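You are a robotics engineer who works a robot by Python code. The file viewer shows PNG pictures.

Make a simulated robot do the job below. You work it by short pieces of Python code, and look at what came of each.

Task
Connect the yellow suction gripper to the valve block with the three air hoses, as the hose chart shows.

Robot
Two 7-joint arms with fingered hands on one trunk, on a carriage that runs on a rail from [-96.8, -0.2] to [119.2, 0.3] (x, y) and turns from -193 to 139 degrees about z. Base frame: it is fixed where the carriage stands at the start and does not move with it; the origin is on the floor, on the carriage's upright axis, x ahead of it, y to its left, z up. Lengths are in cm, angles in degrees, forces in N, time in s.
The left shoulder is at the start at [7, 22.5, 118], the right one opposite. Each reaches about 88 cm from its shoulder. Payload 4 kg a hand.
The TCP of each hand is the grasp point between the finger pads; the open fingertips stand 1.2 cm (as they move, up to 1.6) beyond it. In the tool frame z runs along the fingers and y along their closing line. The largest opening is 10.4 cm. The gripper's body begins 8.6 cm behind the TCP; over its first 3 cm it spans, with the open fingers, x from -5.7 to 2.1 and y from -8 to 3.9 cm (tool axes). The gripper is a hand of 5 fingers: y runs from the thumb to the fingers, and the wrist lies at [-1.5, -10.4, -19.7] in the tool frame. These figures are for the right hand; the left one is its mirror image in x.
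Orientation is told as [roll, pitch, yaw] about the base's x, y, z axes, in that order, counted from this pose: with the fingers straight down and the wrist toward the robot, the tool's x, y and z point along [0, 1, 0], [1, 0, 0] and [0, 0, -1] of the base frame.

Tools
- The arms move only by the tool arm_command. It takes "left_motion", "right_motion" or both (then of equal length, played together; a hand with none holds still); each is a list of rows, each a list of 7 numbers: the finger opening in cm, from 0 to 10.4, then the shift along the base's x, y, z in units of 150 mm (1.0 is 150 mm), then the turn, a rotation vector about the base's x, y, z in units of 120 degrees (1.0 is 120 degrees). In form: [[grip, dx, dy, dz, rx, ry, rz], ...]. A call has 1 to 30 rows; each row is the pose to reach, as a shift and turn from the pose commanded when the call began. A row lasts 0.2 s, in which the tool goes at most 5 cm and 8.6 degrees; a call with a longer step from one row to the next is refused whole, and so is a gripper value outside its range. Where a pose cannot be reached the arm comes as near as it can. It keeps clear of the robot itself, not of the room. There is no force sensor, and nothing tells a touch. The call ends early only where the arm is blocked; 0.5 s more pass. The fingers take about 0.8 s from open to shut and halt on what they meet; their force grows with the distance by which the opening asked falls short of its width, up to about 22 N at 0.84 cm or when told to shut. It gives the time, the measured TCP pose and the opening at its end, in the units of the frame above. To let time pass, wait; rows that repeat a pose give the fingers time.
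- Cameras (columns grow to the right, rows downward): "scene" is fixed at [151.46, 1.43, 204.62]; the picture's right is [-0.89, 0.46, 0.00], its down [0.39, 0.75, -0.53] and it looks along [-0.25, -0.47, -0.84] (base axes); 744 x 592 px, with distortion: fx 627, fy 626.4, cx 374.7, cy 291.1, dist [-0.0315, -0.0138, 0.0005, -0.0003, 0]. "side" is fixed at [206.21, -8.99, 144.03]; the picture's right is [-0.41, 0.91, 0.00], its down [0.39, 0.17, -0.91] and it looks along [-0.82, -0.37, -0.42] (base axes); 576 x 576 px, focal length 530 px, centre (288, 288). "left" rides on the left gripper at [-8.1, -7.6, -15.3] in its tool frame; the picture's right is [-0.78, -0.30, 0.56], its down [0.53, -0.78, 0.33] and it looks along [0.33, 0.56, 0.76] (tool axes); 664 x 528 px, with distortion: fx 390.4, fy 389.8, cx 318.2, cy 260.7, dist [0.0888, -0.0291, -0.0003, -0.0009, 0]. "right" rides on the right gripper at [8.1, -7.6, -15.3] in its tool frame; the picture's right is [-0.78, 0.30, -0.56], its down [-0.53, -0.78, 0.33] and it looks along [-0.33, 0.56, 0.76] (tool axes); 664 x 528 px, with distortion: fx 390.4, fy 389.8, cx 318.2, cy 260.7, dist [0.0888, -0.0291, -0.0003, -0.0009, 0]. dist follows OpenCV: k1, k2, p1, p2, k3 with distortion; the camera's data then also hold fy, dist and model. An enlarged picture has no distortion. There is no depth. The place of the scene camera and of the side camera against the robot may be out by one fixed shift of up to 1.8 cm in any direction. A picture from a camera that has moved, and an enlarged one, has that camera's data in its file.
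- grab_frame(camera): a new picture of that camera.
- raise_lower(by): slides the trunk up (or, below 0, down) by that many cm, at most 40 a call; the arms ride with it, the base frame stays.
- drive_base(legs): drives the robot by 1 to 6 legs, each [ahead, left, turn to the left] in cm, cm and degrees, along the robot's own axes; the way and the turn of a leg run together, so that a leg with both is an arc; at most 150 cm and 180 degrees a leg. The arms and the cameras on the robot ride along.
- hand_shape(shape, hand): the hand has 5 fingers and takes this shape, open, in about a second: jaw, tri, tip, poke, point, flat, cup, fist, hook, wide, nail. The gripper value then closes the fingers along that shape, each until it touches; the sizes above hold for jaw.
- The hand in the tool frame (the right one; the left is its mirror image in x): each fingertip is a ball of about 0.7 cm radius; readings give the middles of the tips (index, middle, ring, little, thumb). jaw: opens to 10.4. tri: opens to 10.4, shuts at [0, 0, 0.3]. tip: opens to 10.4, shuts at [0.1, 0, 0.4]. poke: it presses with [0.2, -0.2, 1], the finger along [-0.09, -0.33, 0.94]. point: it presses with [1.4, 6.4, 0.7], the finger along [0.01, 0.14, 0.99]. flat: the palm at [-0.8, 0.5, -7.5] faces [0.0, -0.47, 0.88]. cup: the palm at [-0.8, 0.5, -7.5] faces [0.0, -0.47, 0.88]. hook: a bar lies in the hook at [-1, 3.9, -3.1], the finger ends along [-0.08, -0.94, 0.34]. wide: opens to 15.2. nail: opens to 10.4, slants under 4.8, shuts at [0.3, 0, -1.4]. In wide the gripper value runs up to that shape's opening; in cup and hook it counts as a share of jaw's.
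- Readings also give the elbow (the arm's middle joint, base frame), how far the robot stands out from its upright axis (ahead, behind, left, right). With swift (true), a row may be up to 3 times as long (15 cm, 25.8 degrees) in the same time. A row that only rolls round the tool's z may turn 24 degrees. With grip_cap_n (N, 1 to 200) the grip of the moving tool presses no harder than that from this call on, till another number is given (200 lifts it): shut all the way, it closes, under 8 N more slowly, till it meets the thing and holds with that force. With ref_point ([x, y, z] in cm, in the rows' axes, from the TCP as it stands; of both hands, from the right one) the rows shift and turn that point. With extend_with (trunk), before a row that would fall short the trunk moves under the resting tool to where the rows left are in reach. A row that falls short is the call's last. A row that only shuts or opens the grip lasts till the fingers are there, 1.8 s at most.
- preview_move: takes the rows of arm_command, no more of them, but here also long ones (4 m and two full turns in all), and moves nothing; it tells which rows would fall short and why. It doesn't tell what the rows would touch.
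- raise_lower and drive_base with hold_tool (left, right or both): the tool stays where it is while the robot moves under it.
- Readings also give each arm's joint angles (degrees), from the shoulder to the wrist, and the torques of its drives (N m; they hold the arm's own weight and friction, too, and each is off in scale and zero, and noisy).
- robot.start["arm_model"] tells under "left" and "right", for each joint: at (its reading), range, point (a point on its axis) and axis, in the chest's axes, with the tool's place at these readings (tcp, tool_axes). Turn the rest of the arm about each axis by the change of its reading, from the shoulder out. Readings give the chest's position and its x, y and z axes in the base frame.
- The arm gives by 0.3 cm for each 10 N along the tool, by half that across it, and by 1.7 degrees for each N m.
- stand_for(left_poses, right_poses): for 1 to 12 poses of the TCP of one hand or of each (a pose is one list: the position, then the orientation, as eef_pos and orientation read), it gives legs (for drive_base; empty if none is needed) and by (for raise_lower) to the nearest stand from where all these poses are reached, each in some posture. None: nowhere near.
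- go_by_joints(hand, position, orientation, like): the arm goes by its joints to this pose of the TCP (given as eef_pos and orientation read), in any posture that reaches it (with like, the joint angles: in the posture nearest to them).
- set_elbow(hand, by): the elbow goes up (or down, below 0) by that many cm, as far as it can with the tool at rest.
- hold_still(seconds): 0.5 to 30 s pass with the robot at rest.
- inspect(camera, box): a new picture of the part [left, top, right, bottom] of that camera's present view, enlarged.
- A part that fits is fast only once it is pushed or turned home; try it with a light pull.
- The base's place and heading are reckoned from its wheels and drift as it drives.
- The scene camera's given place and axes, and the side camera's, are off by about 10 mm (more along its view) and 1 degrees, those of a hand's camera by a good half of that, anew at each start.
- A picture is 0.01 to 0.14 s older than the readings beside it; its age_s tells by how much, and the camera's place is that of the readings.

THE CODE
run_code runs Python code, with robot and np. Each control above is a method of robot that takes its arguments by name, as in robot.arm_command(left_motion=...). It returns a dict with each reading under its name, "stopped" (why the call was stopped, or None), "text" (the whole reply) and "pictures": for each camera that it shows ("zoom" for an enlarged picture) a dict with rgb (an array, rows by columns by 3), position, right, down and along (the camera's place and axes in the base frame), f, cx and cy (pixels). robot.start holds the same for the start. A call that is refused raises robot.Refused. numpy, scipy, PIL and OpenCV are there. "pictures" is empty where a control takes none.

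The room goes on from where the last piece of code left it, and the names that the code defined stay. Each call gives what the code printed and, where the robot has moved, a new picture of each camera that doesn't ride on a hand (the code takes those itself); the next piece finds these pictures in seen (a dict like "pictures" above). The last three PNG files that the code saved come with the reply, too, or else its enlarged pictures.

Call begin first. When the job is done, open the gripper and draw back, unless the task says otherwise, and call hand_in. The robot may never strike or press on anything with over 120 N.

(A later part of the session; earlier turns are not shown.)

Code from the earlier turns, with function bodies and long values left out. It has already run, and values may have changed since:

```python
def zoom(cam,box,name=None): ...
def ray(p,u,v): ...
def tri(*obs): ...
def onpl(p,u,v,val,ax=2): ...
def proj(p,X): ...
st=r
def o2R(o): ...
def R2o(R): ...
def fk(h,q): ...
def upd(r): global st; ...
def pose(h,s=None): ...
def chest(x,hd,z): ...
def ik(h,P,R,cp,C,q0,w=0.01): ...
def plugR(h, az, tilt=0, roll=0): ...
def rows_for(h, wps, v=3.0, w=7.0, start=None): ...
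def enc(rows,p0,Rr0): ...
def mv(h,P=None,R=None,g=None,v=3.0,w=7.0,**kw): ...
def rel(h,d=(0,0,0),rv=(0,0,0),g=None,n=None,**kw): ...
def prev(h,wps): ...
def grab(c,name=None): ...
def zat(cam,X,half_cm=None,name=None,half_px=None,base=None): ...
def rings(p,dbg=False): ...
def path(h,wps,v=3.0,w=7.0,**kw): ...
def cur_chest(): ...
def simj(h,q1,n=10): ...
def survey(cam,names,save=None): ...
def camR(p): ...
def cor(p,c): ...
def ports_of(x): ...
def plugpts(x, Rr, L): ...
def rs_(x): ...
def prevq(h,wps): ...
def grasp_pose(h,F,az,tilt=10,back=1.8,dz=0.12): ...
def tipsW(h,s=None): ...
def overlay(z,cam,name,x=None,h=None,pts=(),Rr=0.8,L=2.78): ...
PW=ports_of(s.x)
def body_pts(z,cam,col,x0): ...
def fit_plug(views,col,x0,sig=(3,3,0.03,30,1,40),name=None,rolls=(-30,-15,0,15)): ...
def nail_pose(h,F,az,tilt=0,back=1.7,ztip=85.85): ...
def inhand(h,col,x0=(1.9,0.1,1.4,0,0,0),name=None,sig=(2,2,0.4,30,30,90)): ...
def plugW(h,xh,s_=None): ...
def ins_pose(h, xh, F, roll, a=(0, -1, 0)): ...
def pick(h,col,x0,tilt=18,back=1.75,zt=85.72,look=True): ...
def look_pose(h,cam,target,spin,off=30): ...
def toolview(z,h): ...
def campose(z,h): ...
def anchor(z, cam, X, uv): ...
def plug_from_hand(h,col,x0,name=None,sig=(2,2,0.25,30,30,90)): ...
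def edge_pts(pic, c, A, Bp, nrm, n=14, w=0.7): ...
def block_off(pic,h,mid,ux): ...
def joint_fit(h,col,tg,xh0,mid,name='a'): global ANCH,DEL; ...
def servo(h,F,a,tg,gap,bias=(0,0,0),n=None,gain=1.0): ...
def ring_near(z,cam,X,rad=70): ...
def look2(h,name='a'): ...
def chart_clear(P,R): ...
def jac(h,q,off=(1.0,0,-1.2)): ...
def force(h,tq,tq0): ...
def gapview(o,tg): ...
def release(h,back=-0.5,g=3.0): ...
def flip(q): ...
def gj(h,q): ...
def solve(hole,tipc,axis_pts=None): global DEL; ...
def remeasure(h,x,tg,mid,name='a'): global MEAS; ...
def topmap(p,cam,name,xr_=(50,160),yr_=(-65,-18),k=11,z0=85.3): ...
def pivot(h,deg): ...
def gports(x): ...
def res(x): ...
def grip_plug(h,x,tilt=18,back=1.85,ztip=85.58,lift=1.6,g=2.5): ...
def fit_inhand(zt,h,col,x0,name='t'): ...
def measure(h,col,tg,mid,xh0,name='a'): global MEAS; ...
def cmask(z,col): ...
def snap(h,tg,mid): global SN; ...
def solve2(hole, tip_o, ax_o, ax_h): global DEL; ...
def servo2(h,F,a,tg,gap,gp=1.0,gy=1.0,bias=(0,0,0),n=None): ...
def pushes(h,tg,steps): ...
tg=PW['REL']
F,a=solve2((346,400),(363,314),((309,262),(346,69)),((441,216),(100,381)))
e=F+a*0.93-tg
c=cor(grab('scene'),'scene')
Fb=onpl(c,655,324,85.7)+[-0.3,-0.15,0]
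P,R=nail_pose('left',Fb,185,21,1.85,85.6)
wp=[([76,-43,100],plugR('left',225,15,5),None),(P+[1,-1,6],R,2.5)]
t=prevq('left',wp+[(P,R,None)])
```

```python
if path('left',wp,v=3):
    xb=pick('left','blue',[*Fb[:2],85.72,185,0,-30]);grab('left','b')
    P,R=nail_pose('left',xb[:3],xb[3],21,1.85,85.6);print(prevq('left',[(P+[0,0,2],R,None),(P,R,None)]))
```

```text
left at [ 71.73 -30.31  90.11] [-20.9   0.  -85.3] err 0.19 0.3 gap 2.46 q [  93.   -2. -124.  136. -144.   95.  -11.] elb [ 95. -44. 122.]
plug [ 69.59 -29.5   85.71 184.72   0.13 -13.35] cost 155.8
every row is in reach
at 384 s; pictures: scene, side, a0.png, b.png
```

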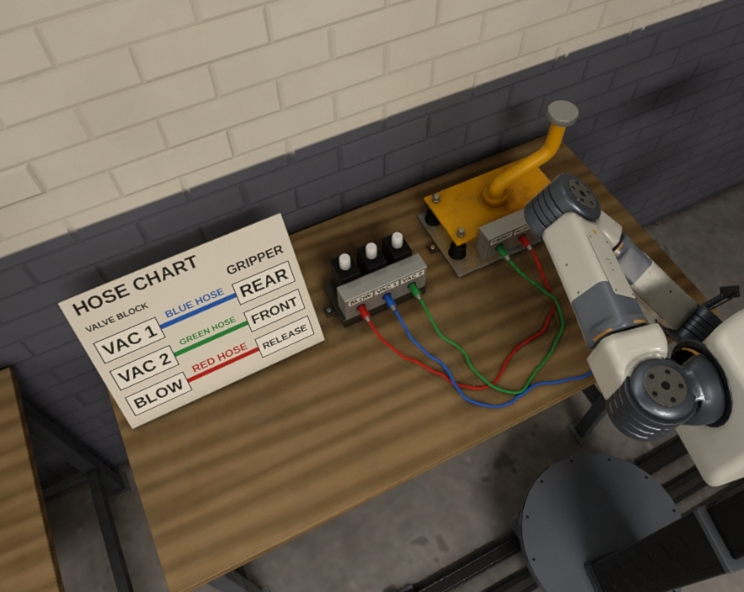

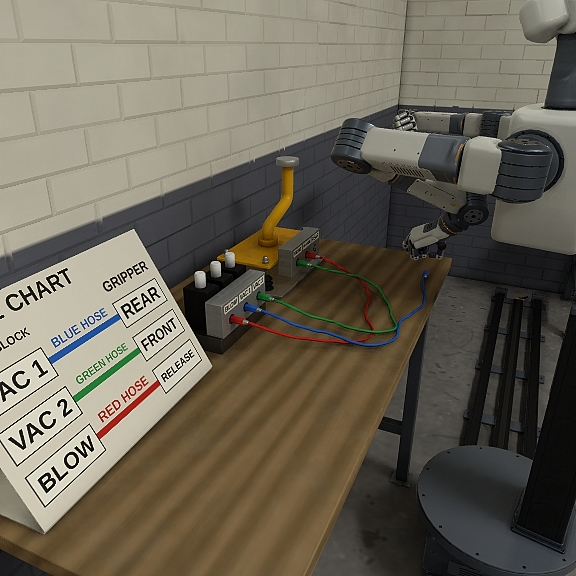

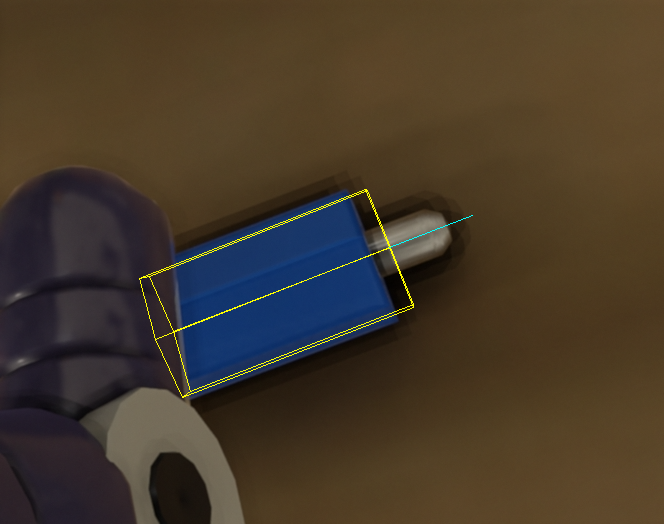

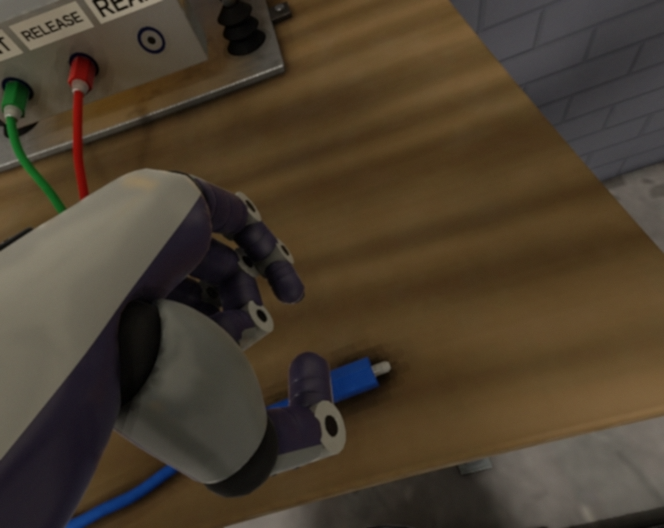

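```python
rel('left',[2,0.8,-1])
xb=pick('left','blue',[69.8,-29.5,85.72,185,0,-30])
if abs(xb[0]-69.82)<0.25 and abs(xb[1]+29.48)<0.3:
    grip_plug('left',xb,tilt=21)
    xh=inhand('left','blue',x0=(2.1,-0.2,0.8,0,-15,0),name='c')
```

```text
left at [ 73.73 -29.4   89.2 ] [-21.   -0.1 -85.3] gap 2.46
plug [ 69.9  -29.52  85.72 183.93  -0.04 -30.14] cost 2.4
left at [ 71.56 -29.63  86.68] [-20.8  -0.1 -86.3] err 0.36 0.3 gap 2.46 q [  86.   -2. -127.  132. -150.   96.  -13.] elb [ 95. -43. 118.]
left at [ 71.25 -29.37  84.79] [-21.3   0.4 -85.8] err 0.28 0.6 gap 2.46 q [  81.   -0. -127.  130. -154.   97.  -15.] elb [ 95. -43. 115.]
left at [ 71.36 -29.52  84.23] [-21.4   0.4 -85.9] gap 2.54
[ 0.4  -0.29 -6.3 ] [ 71.7  -31.48  85.63  71.67 -27.53  85.83]
left at [ 71.36 -29.49  84.22] [-21.4   0.3 -85.8] gap 1.66
left at [ 71.4  -29.43  85.54] [-21.3   0.4 -85.8] gap 1.17
left at [ 71.35 -29.41  85.55] [-21.3   0.4 -85.8] gap 1.11
plug [  1.89  -0.2    0.77  -3.02 -17.74 -21.33] cost 2.3
   tips [-0.34  1.25 -1.4  -0.26 -1.43 -1.46]
at 391 s; pictures: scene, side, a0.png, c0.png
```

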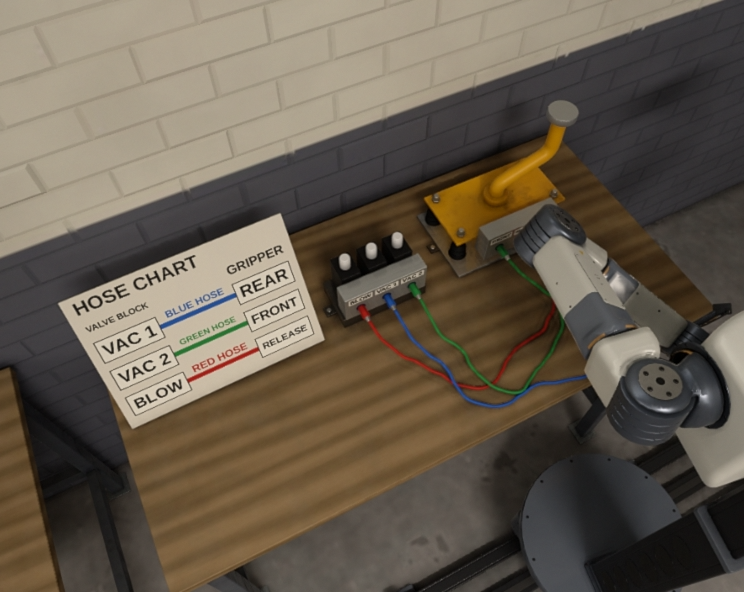

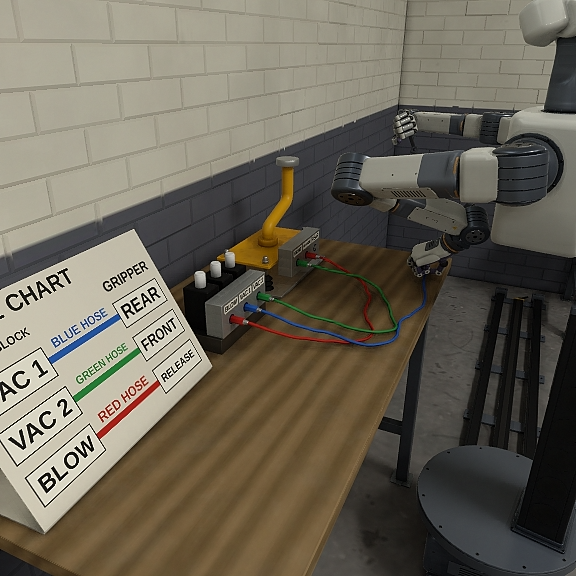

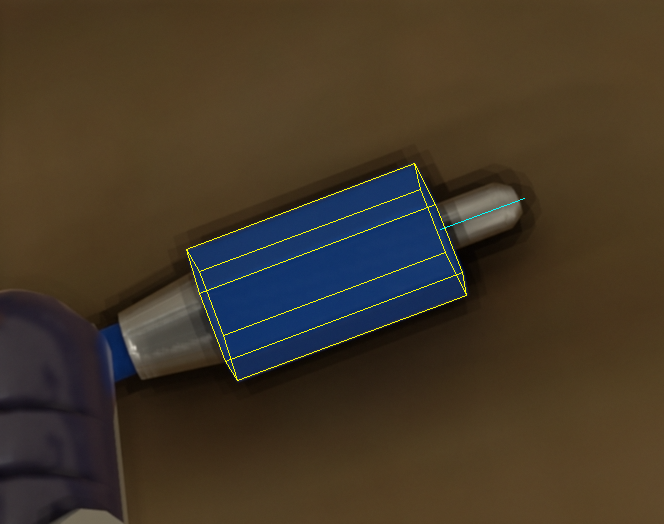

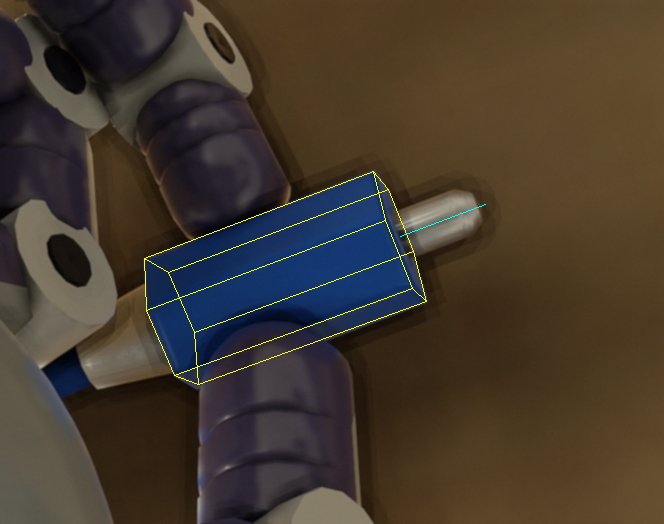

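```python
tg=PW['REAR']
xg_=xh.copy();xg_[4]+=6;xg_[2]+=0.2
P,R=ins_pose('left',xg_,tg+[0,3.6,0],6)
ok=path('left',[([73,-36,90],plugR('left',200,15,0),None),([76,-46,94],plugR('left',228,11,3),None),([79,-52,93],plugR('left',255,11,5),None),(P,R,None)],v=2.2,w=7,grip_cap_n=12)
Pr,Rr=look_pose('right',tg+[-37,7,8],tg+[0,1.5,0],-135);print(Pr)
if ok and path('right',[(Pr,Rr,None)],v=4.5,w=8): snap('left',tg,PW['REL']);grab('left','c')
```

```text
left at [ 79.21 -53.52  90.11] [-11.4   5.9   3.1] err 0.12 0.4 gap 1.02 q [  86.   10. -105.   85. -103.  105.    3.] elb [101. -44. 119.]
[ 59.45 -56.06 105.71]
right at [ 59.66 -55.86 105.64] [-76.3 -17.2  56.5] err 0.3 0.2 gap 0.01 q [ 74.  42. -85.  63.  -7.  84.  11.] elb [ 33. -24. 115.]
front edge off -0.0 0.02 14 ends {-1: (-0.1, 0.01)}
at 396 s; pictures: scene, side, a.png, b.png, c.png
```

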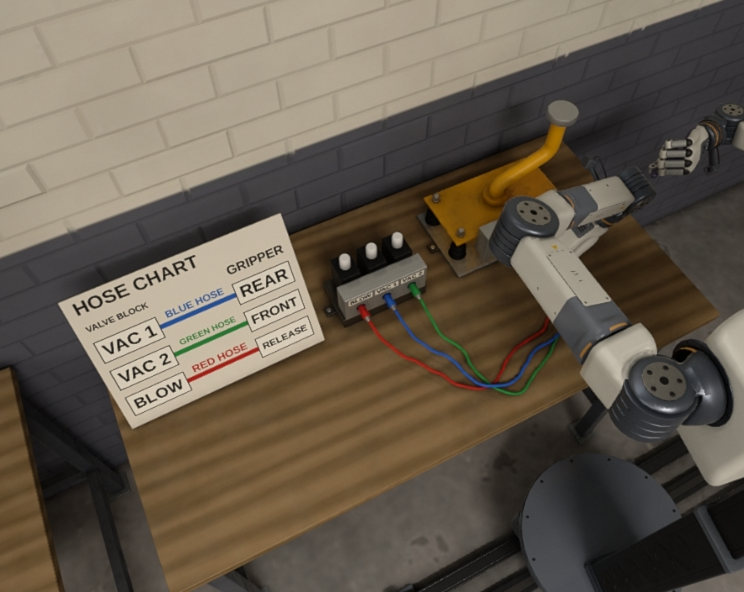

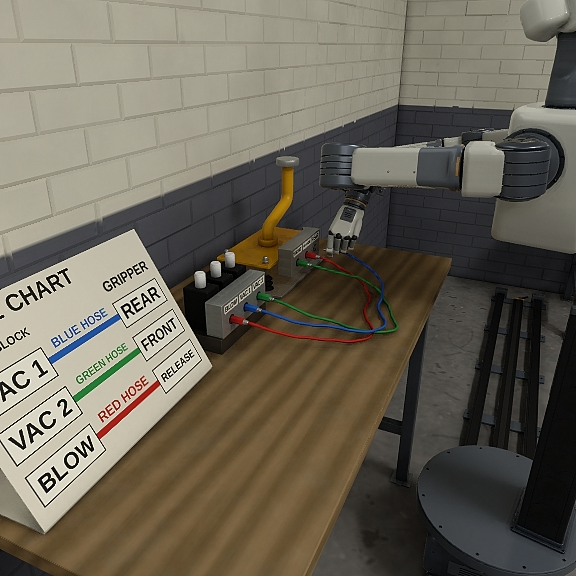

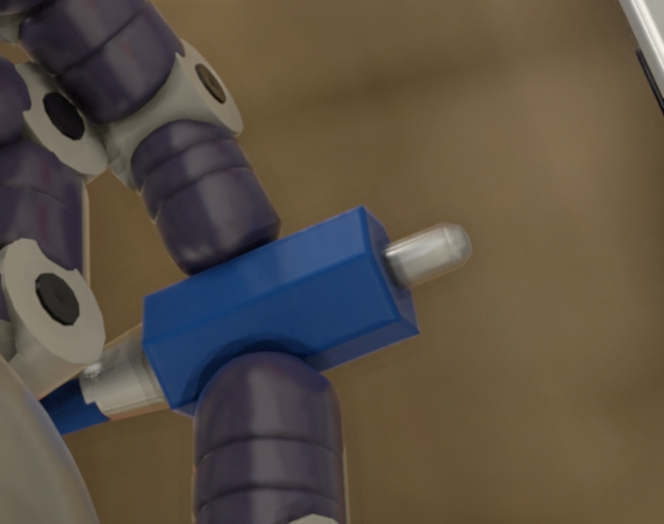

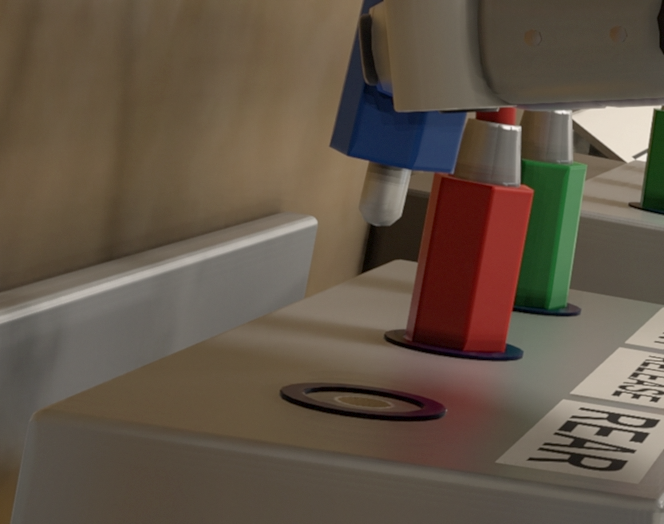

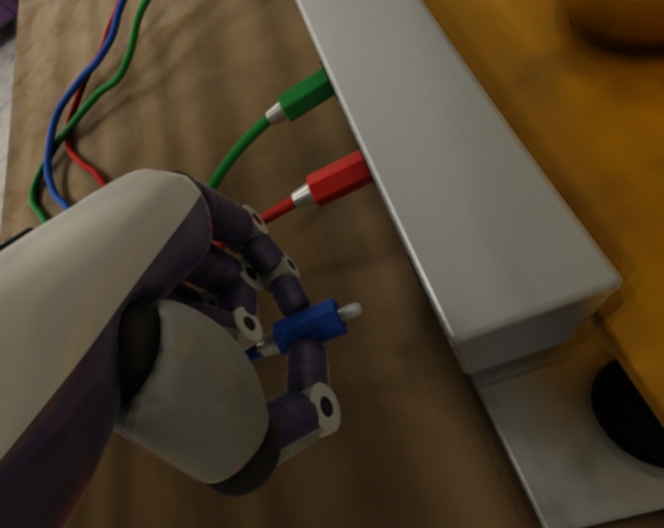

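```python
def ref_x(h,col,port):
    z=zat(h,port+[0,1.8,0],3.2);x=fit_plug([(z,h)],col,[*(port+[0,0.03,0]),-90,0,0],sig=(1,1,0.02,3,3,60),name='t',rolls=(-30,-15,0,15));print('seated plug offset',x[:3]-port);return x[:3]-port
off=ref_x('left','red',PW['REL']);print(SN['d0'])
F,a=solve2((362,402),(381,204),((330,146),(363,0)),((448,245),(92,390)))
```

```text
plug [ 85.19 -58.73  91.45 -91.43  -0.02 -14.65] cost 3.0
seated plug offset [ 0.05  0.09 -0.  ]
[0.05 0.   0.  ]
tip centre in holding view [450.44 244.  ] tip-port [ 0.07  2.54 -0.26] axis [-0.38 -1.62]
at 396 s; pictures: t0.png
```

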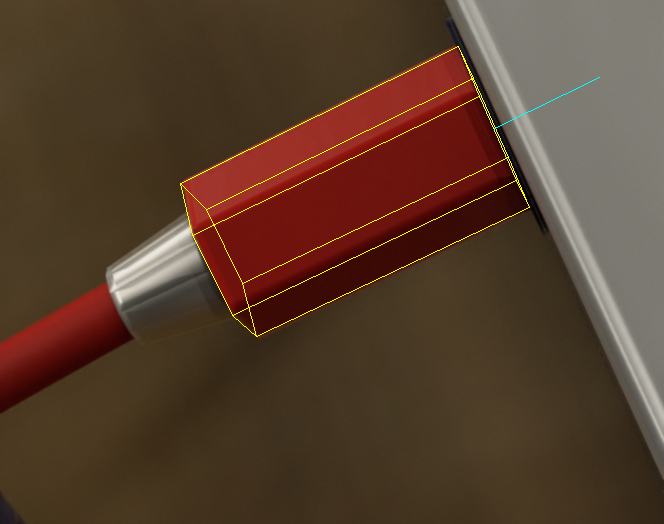

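```python
servo2('left',F,a,tg,0.85,gp=0.5,bias=(0.07,0,0))
snap('left',tg,PW['REL']);print(SN['d0'])
```

```text
move [-0.   -1.69  0.26] rot [-0.81  0.    0.38]
left at [ 79.06 -55.03  90.49] [-11.9   6.4   3.4] gap 1.02
front edge off -0.19 0.04 14 ends {-1: (-0.07, 0.02)}
[0.02 0.19 0.  ]
at 397 s; pictures: scene, side, a.png, b.png
```

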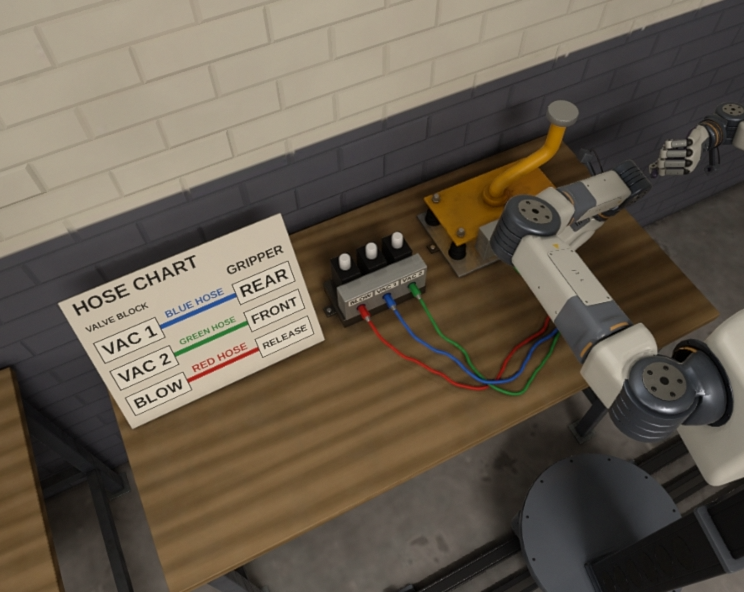

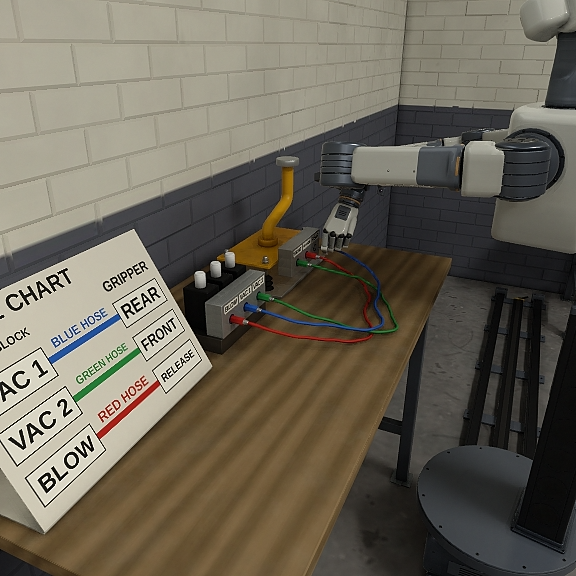

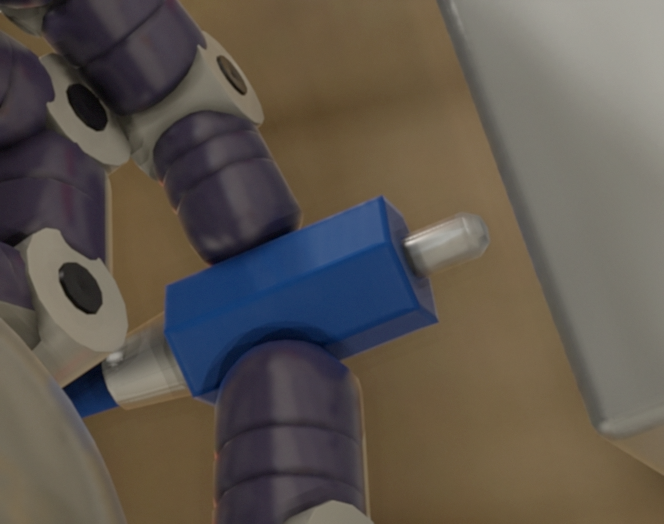

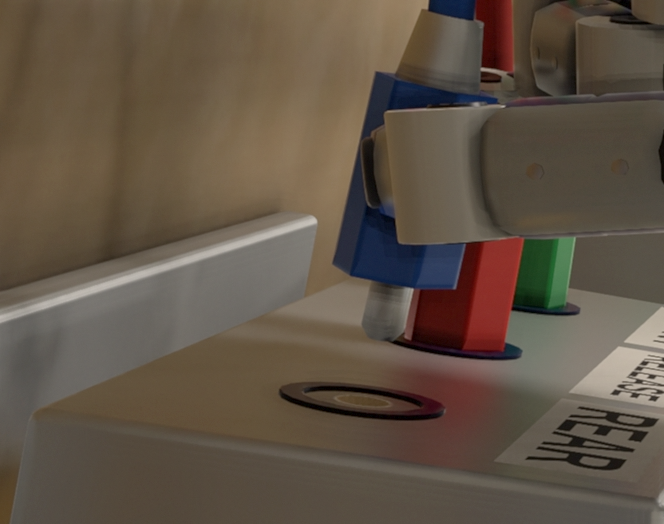

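```python
F,a=solve2((361,401),(384,318),((332,263),(376,71)),((465,236),(113,380)))
e=F+a*0.93-tg
rel('left',[-e[0]+0.04,-(e[1]-0.25),-e[2]],n=2)
tq0=np.array(st['left_joint torques'])
pushes('left',tg,[([0,-0.35,0],12),([0,-0.4,0],12),([0,-0.45,0],14)])
```

```text
tip centre in holding view [469.78 234.05] tip-port [-0.06  0.95  0.09] axis [ 0.5  -1.96]
left at [ 79.06 -55.81  90.23] [-11.9   6.3   3.4] gap 1.02
left at [ 79.18 -56.24  90.22] [-11.9   6.3   3.4] gap 0.89
  F [-0.58 -1.95  0.46] [-0.17  1.14 -1.28 -0.3  -1.36 -1.59]
left at [ 79.07 -56.53  90.41] [-11.9   6.3   3.4] gap 0.85
  F [-0.4  -4.29  0.66] [-0.17  1.14 -1.28 -0.25 -1.37 -1.52]
left at [ 79.34 -56.58  90.15] [-11.6   6.2   3.6] gap 0.75
  F [-3.11 -9.03  3.13] [-0.99  1.12 -1.2  -0.11 -1.29 -1.56]
at 400 s; pictures: scene, side, b.png
```

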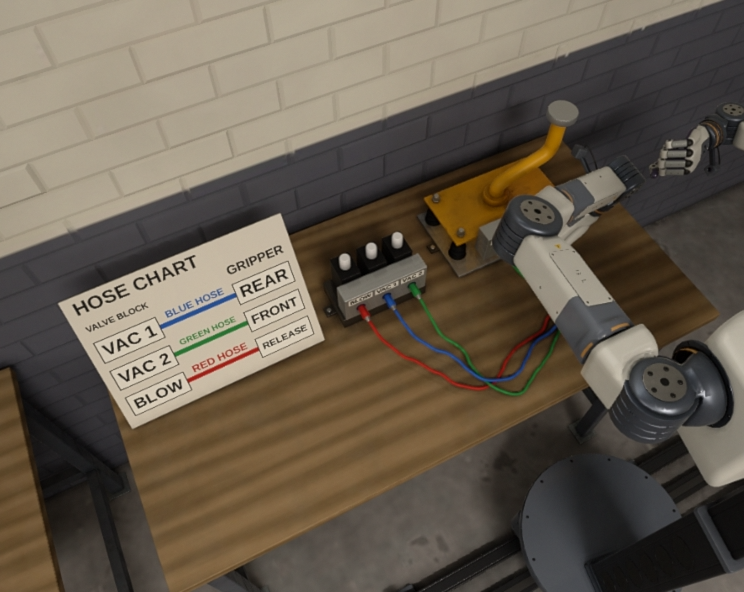

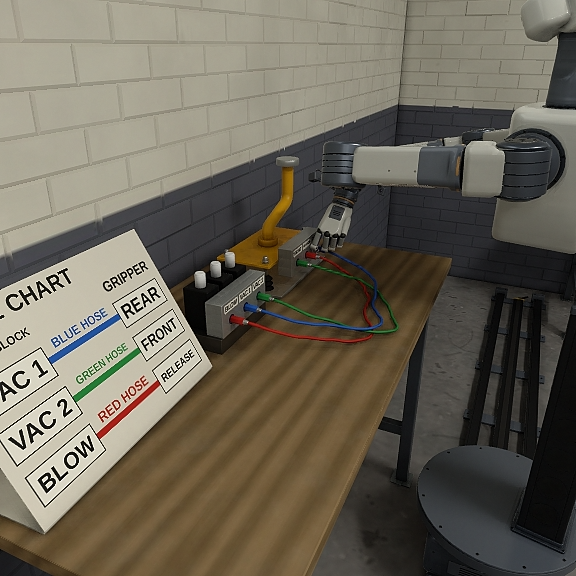

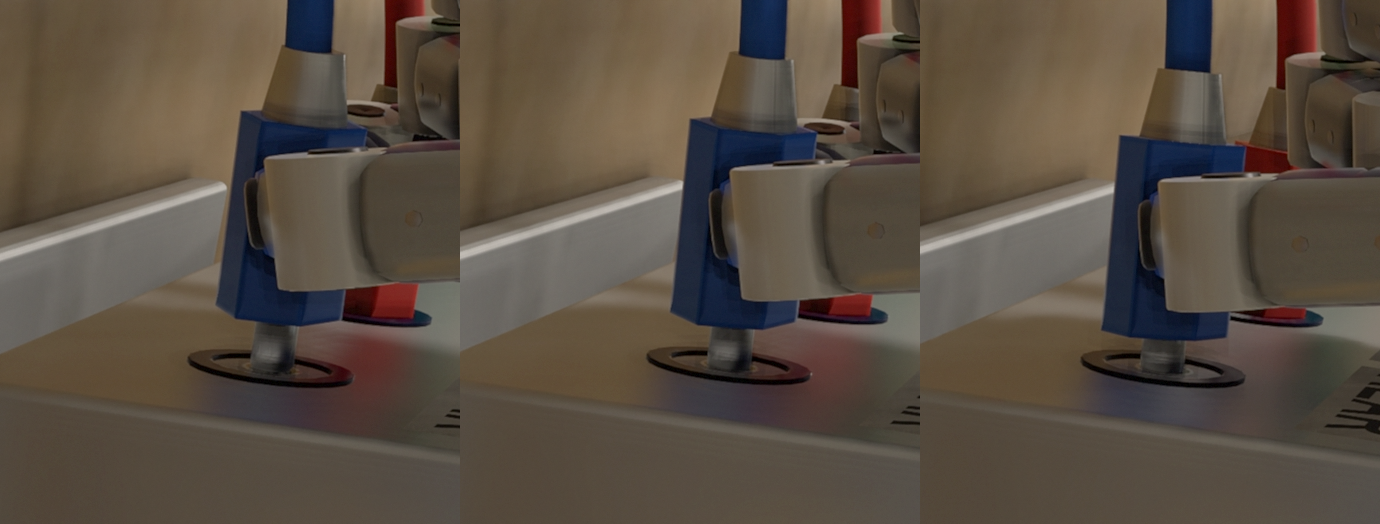

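```python
rel('left',[0,0.4,0.18],n=2,grip_cap_n=9)
print(force('left',st['left_joint torques'],tq0)[0])
zr,zl=look2('left','a')
```

```text
left at [ 79.11 -56.76  90.51] [-11.8   6.2   3.4] gap 0.73
[0.31 1.23 0.74]
cam tcp [ 79.06 -56.85  90.46] tq [20.19, 1.25, 6.19, -0.46, -0.03, 0.65, 0.2] tips [-0.3   1.17 -1.29 -0.25 -1.33 -1.46]
at 401 s; pictures: scene, side, a.png
```

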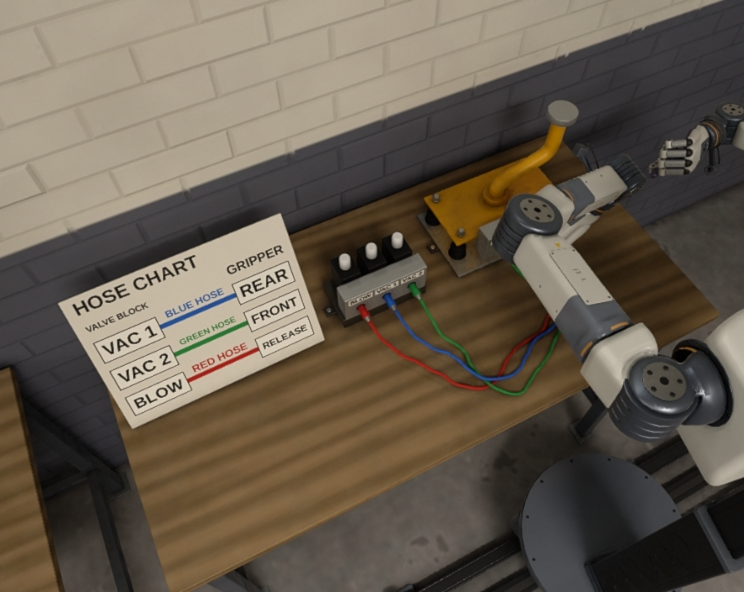

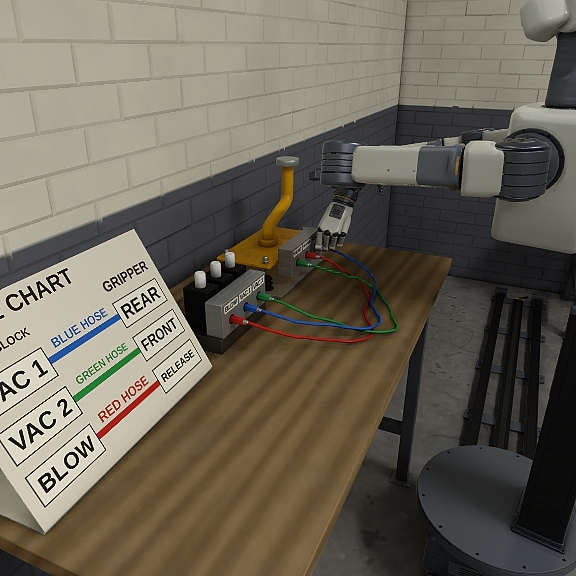

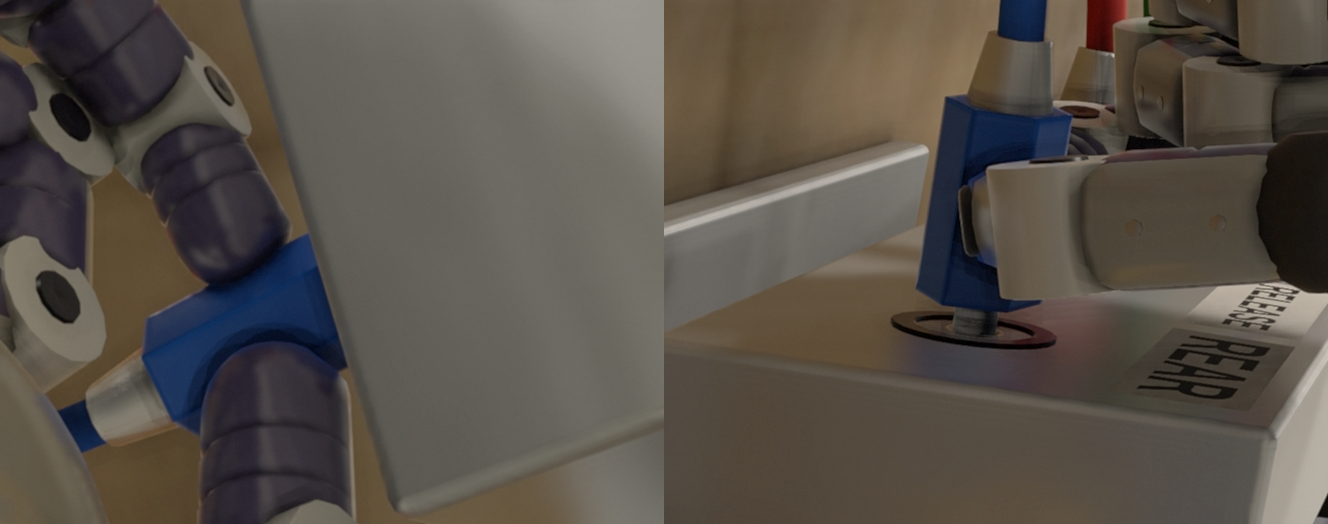

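```python
rel('left',[0.17,-0.1,0.03],n=2)
rel('left',g=1.9,n=2)
rel('left',[0,0.6,-0.08],n=2)
tq0=np.array(st['left_joint torques'])
zr,zl=look2('left','a')
rel('left',g=0,n=1,grip_cap_n=6);rel('left',g=0,n=2,grip_cap_n=14)
print(force('left',st['left_joint torques'],tq0)[0])
zr,zl=look2('left','b')
```

```text
left at [ 79.24 -56.7   90.61] [-11.7   6.2   3.3] gap 0.79
left at [ 79.31 -56.78  90.49] [-11.8   6.2   3.5] gap 1.9
left at [ 79.31 -56.17  90.31] [-11.8   6.2   3.5] gap 1.9
cam tcp [ 79.27 -56.46  90.46] tq [19.73, 1.48, 6.26, -0.85, -0.27, 0.64, 0.21] tips [-0.34  1.65 -1.32 -0.24 -1.73 -1.51]
left at [ 79.28 -56.16  90.3 ] [-11.8   6.3   3.3] gap 0.88
left at [ 79.19 -56.25  90.39] [-11.8   6.3   3.3] gap 0.78
[ 1.83 -0.98 -0.53]
cam tcp [ 79.18 -56.5   90.45] tq [19.62, 2.31, 5.68, -1.55, -0.37, 0.91, 0.32] tips [-0.27  0.99 -1.33 -0.3  -1.42 -1.49]
at 406 s; pictures: scene, side, a.png, b.png
```

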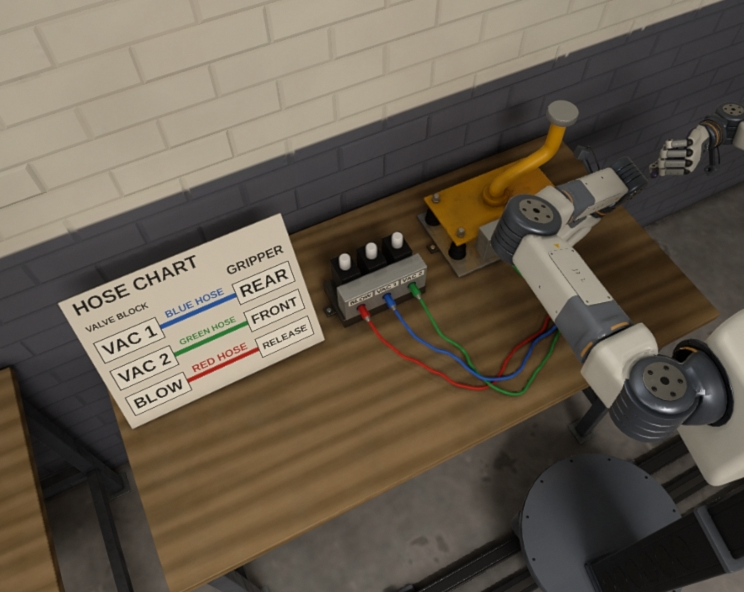

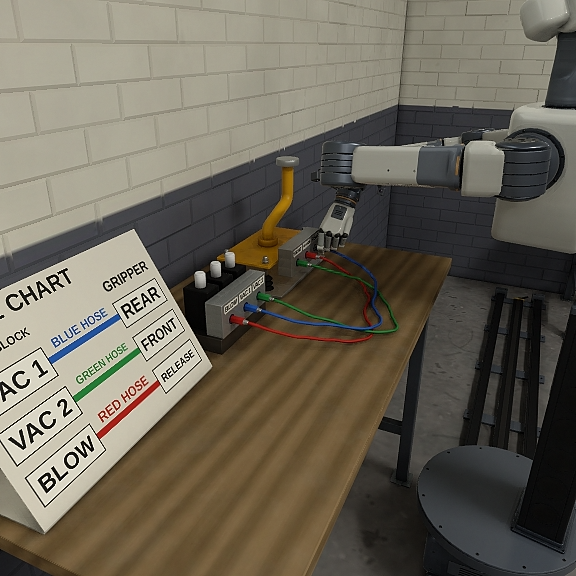

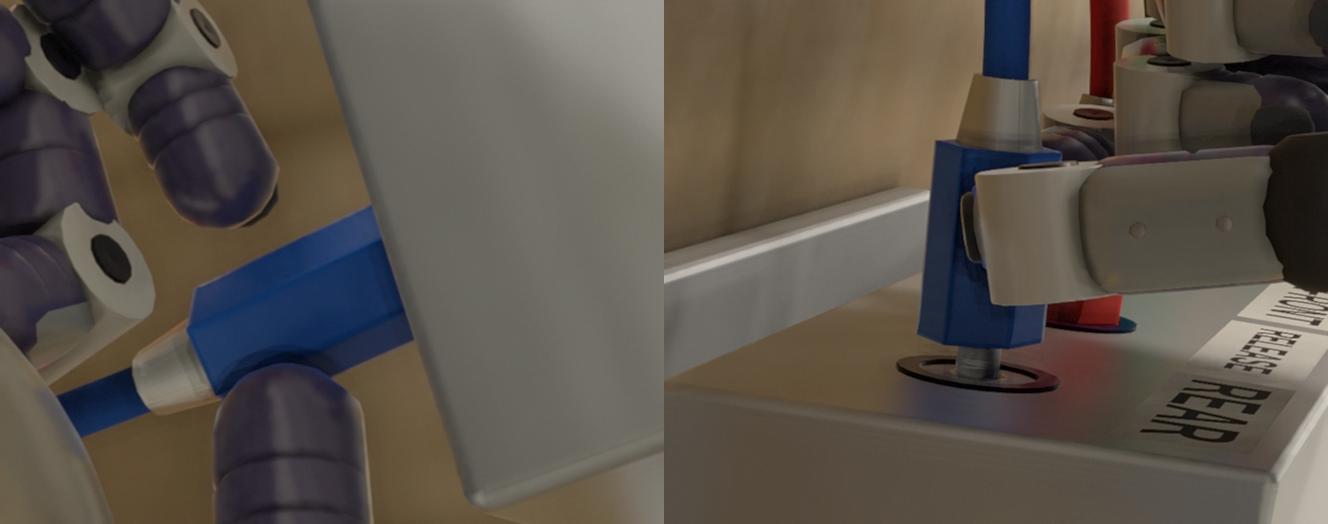

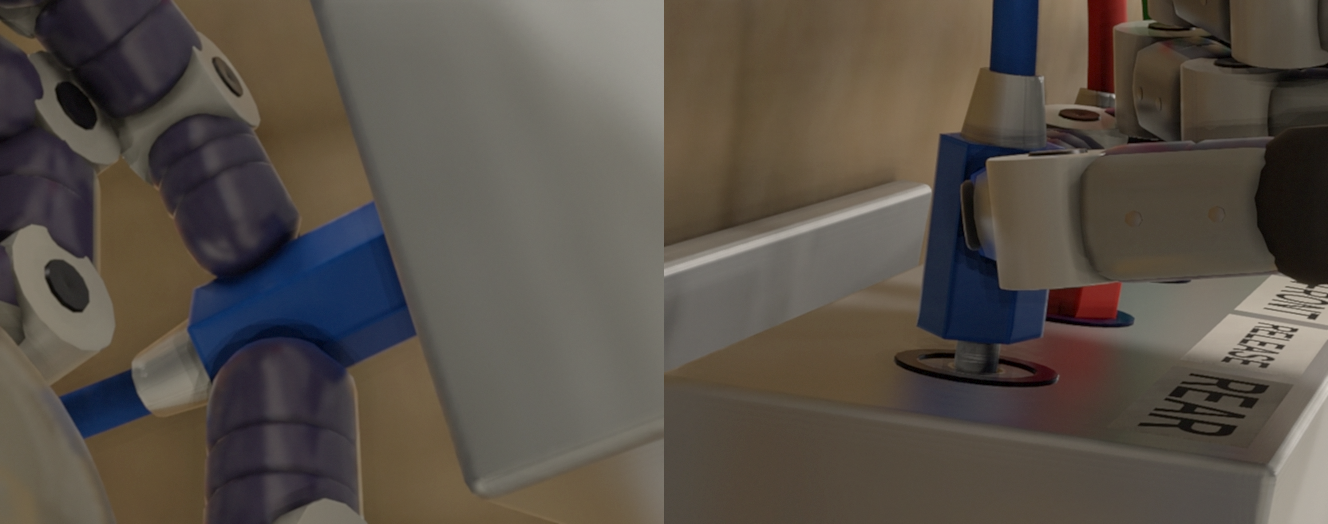

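```python
print(tg, tq0)
zat('right',tg+np.array([0,1.5,0]),4,'a')
```

```text
[ 79.13 -58.8   91.45] [19.73  1.48  6.26 -0.85 -0.27  0.64  0.21]
at 406 s; pictures: a.png
```

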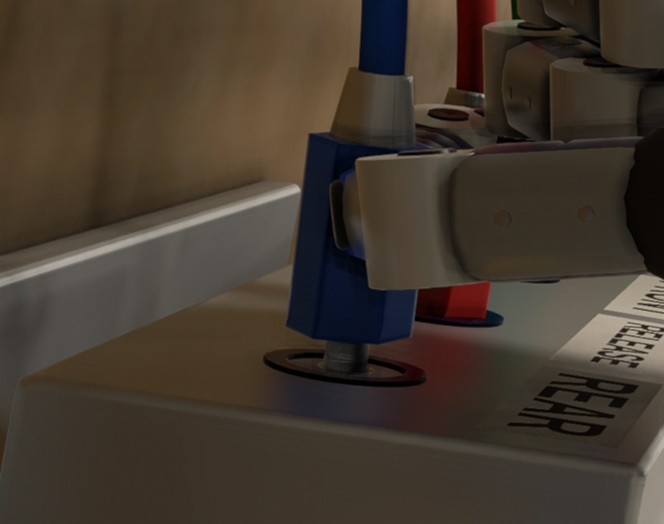

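```python
pushes('left',tg,[([0,-0.55,0.13],17),([0,-0.5,0],20)])
```

```text
left at [ 79.31 -56.44  90.51] [-11.7   6.1   3.3] gap 0.73
  F [ 0.5  -7.89  0.31] [-0.27  0.99 -1.33 -0.06 -1.29 -1.51]
left at [ 79.18 -56.5   90.59] [-11.6   6.1   3.3] gap 0.68
  F [  0.13 -14.13   1.03] [-0.41  1.12 -1.28  0.05 -1.25 -1.52]
at 408 s; pictures: scene, side, b.png
```

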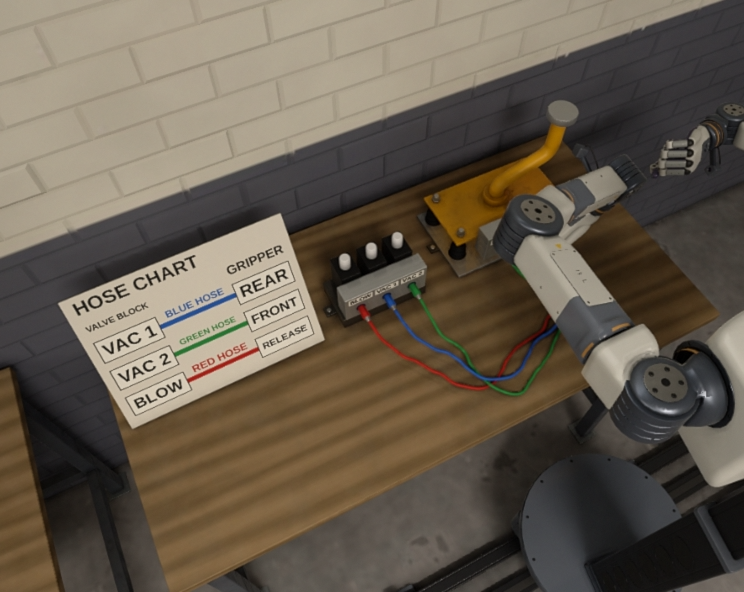

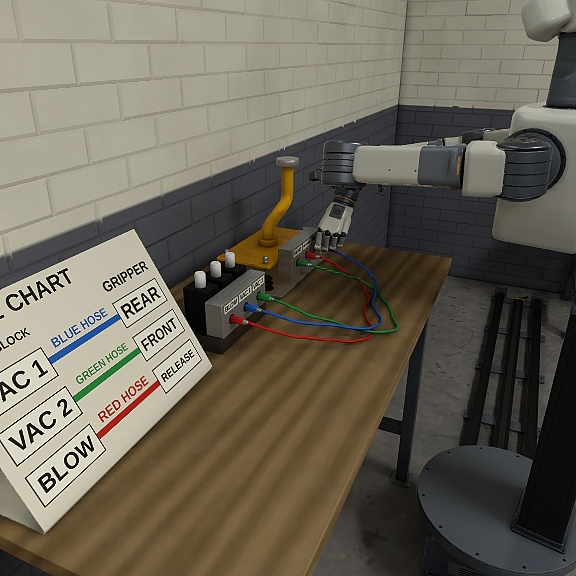

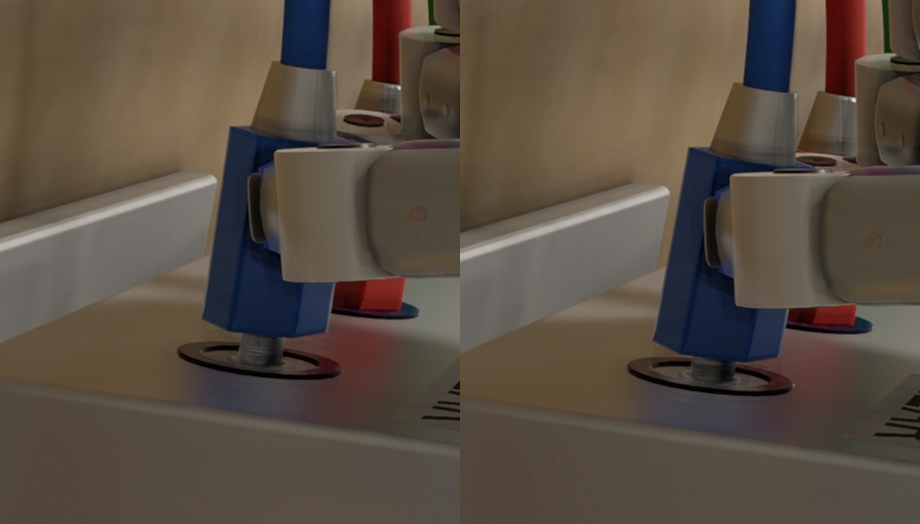

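```python
pushes('left',tg,[([0,-0.4,0],21),([0,-0.3,0],21)])
```

```text
left at [ 79.27 -57.18  90.49] [-11.7   6.1   3.3] gap 0.68
  F [ -1.03 -12.1    0.08] [-0.34  1.13 -1.25  0.05 -1.25 -1.52]
left at [ 79.28 -57.23  90.55] [-11.9   6.1   3.1] gap 0.66
  F [ -2.09 -17.05   0.76] [-0.34  1.13 -1.25  0.05 -1.25 -1.52]
at 409 s; pictures: scene, side, b.png
```

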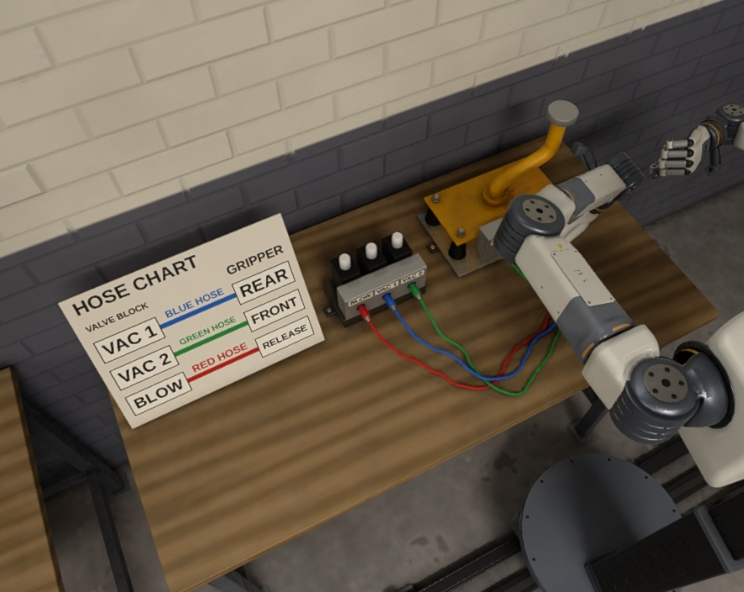

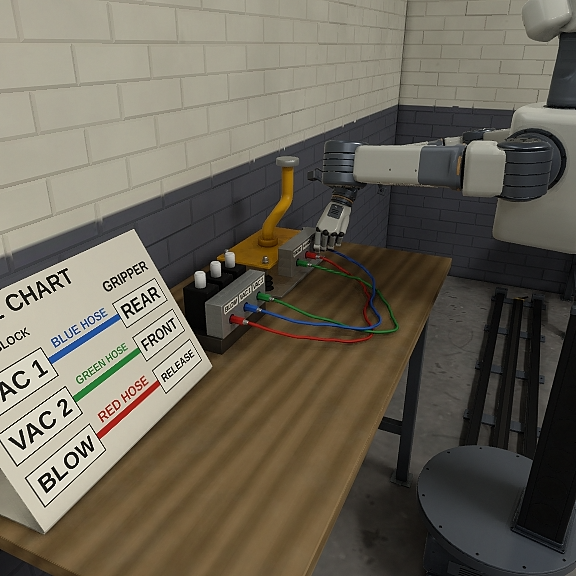

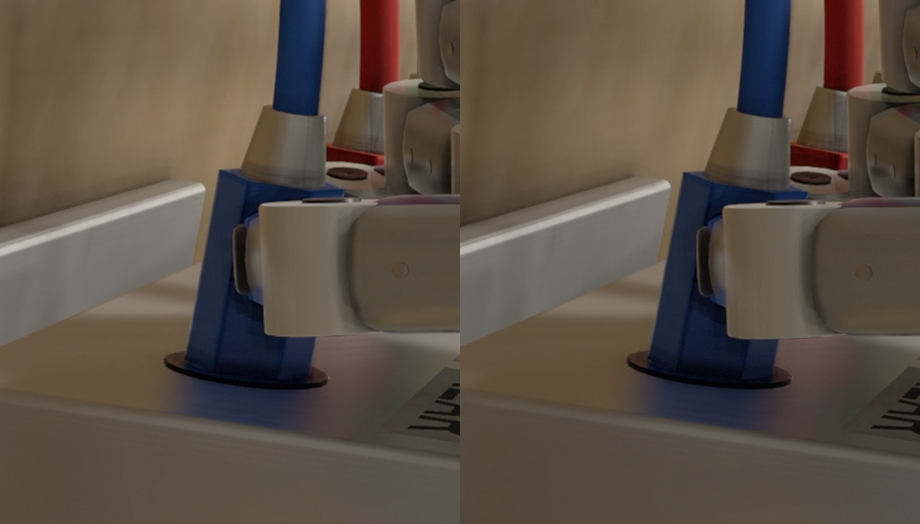

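```python
pushes('left',tg,[([0,-0.17,0],21),([0,1.2,0],20),([0,0.25,0],20)])
```

```text
left at [ 79.21 -57.21  90.57] [-11.9   6.2   2.9] gap 0.67
  F [ -1.24 -19.85  -0.09] [-0.33  1.07 -1.19  0.14 -1.31 -1.47]
left at [ 79.31 -57.15  90.55] [-12.2   6.3   3. ] gap 0.61
  F [ 2.68  2.28 -0.42] [-0.3   1.01 -1.3  -0.31 -1.43 -1.48]
left at [ 79.26 -56.86  90.65] [-12.3   6.3   3. ] gap 0.56
  F [3.55 3.34 1.08] [-0.3   0.83 -1.37 -0.39 -1.38 -1.5 ]
at 411 s; pictures: scene, side, b.png
```

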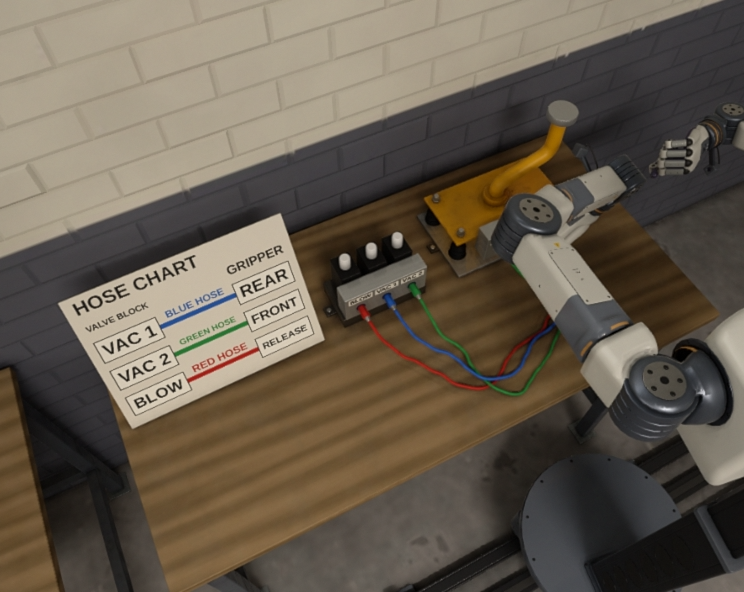

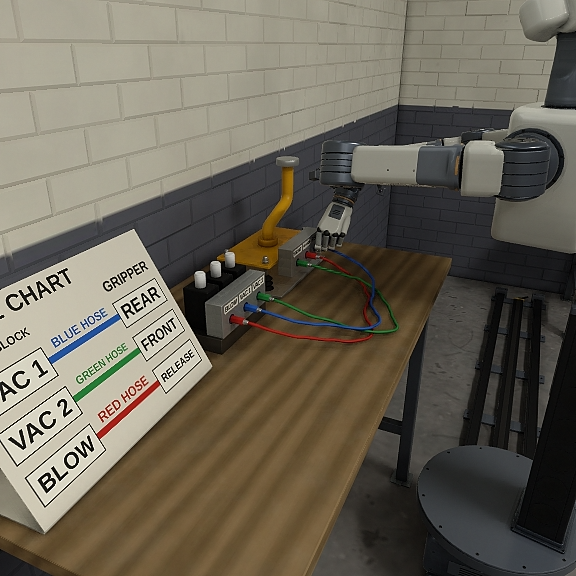

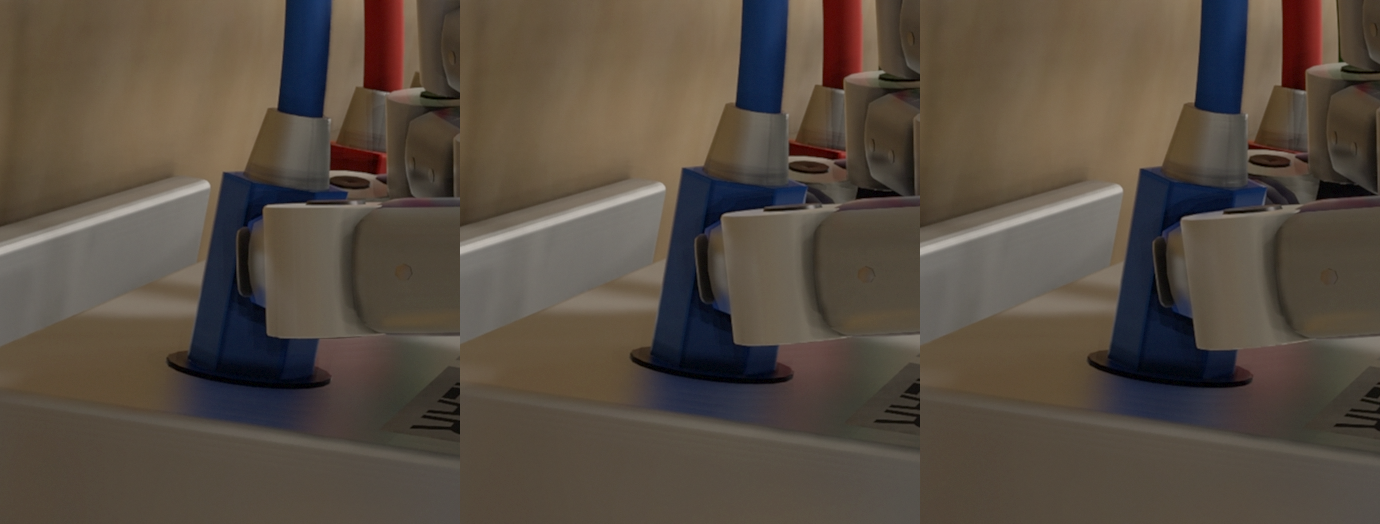

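```python
release('left',back=-0.35,g=2.3)
zat('right',tg+np.array([2,1.5,0]),5,'a')
```

```text
left at [ 79.24 -56.87  90.65] [-12.2   6.3   3. ] gap 0.56
left at [ 79.25 -57.02  90.58] [-12.    6.3   3.2] gap 2.33
left at [ 79.59 -55.98  93.41] [-12.    6.3   3.3] gap 2.31
left at [ 79.56 -52.9   97.37] [-12.    6.2   3.3] gap 2.31
at 416 s; pictures: scene, side, a.png
```

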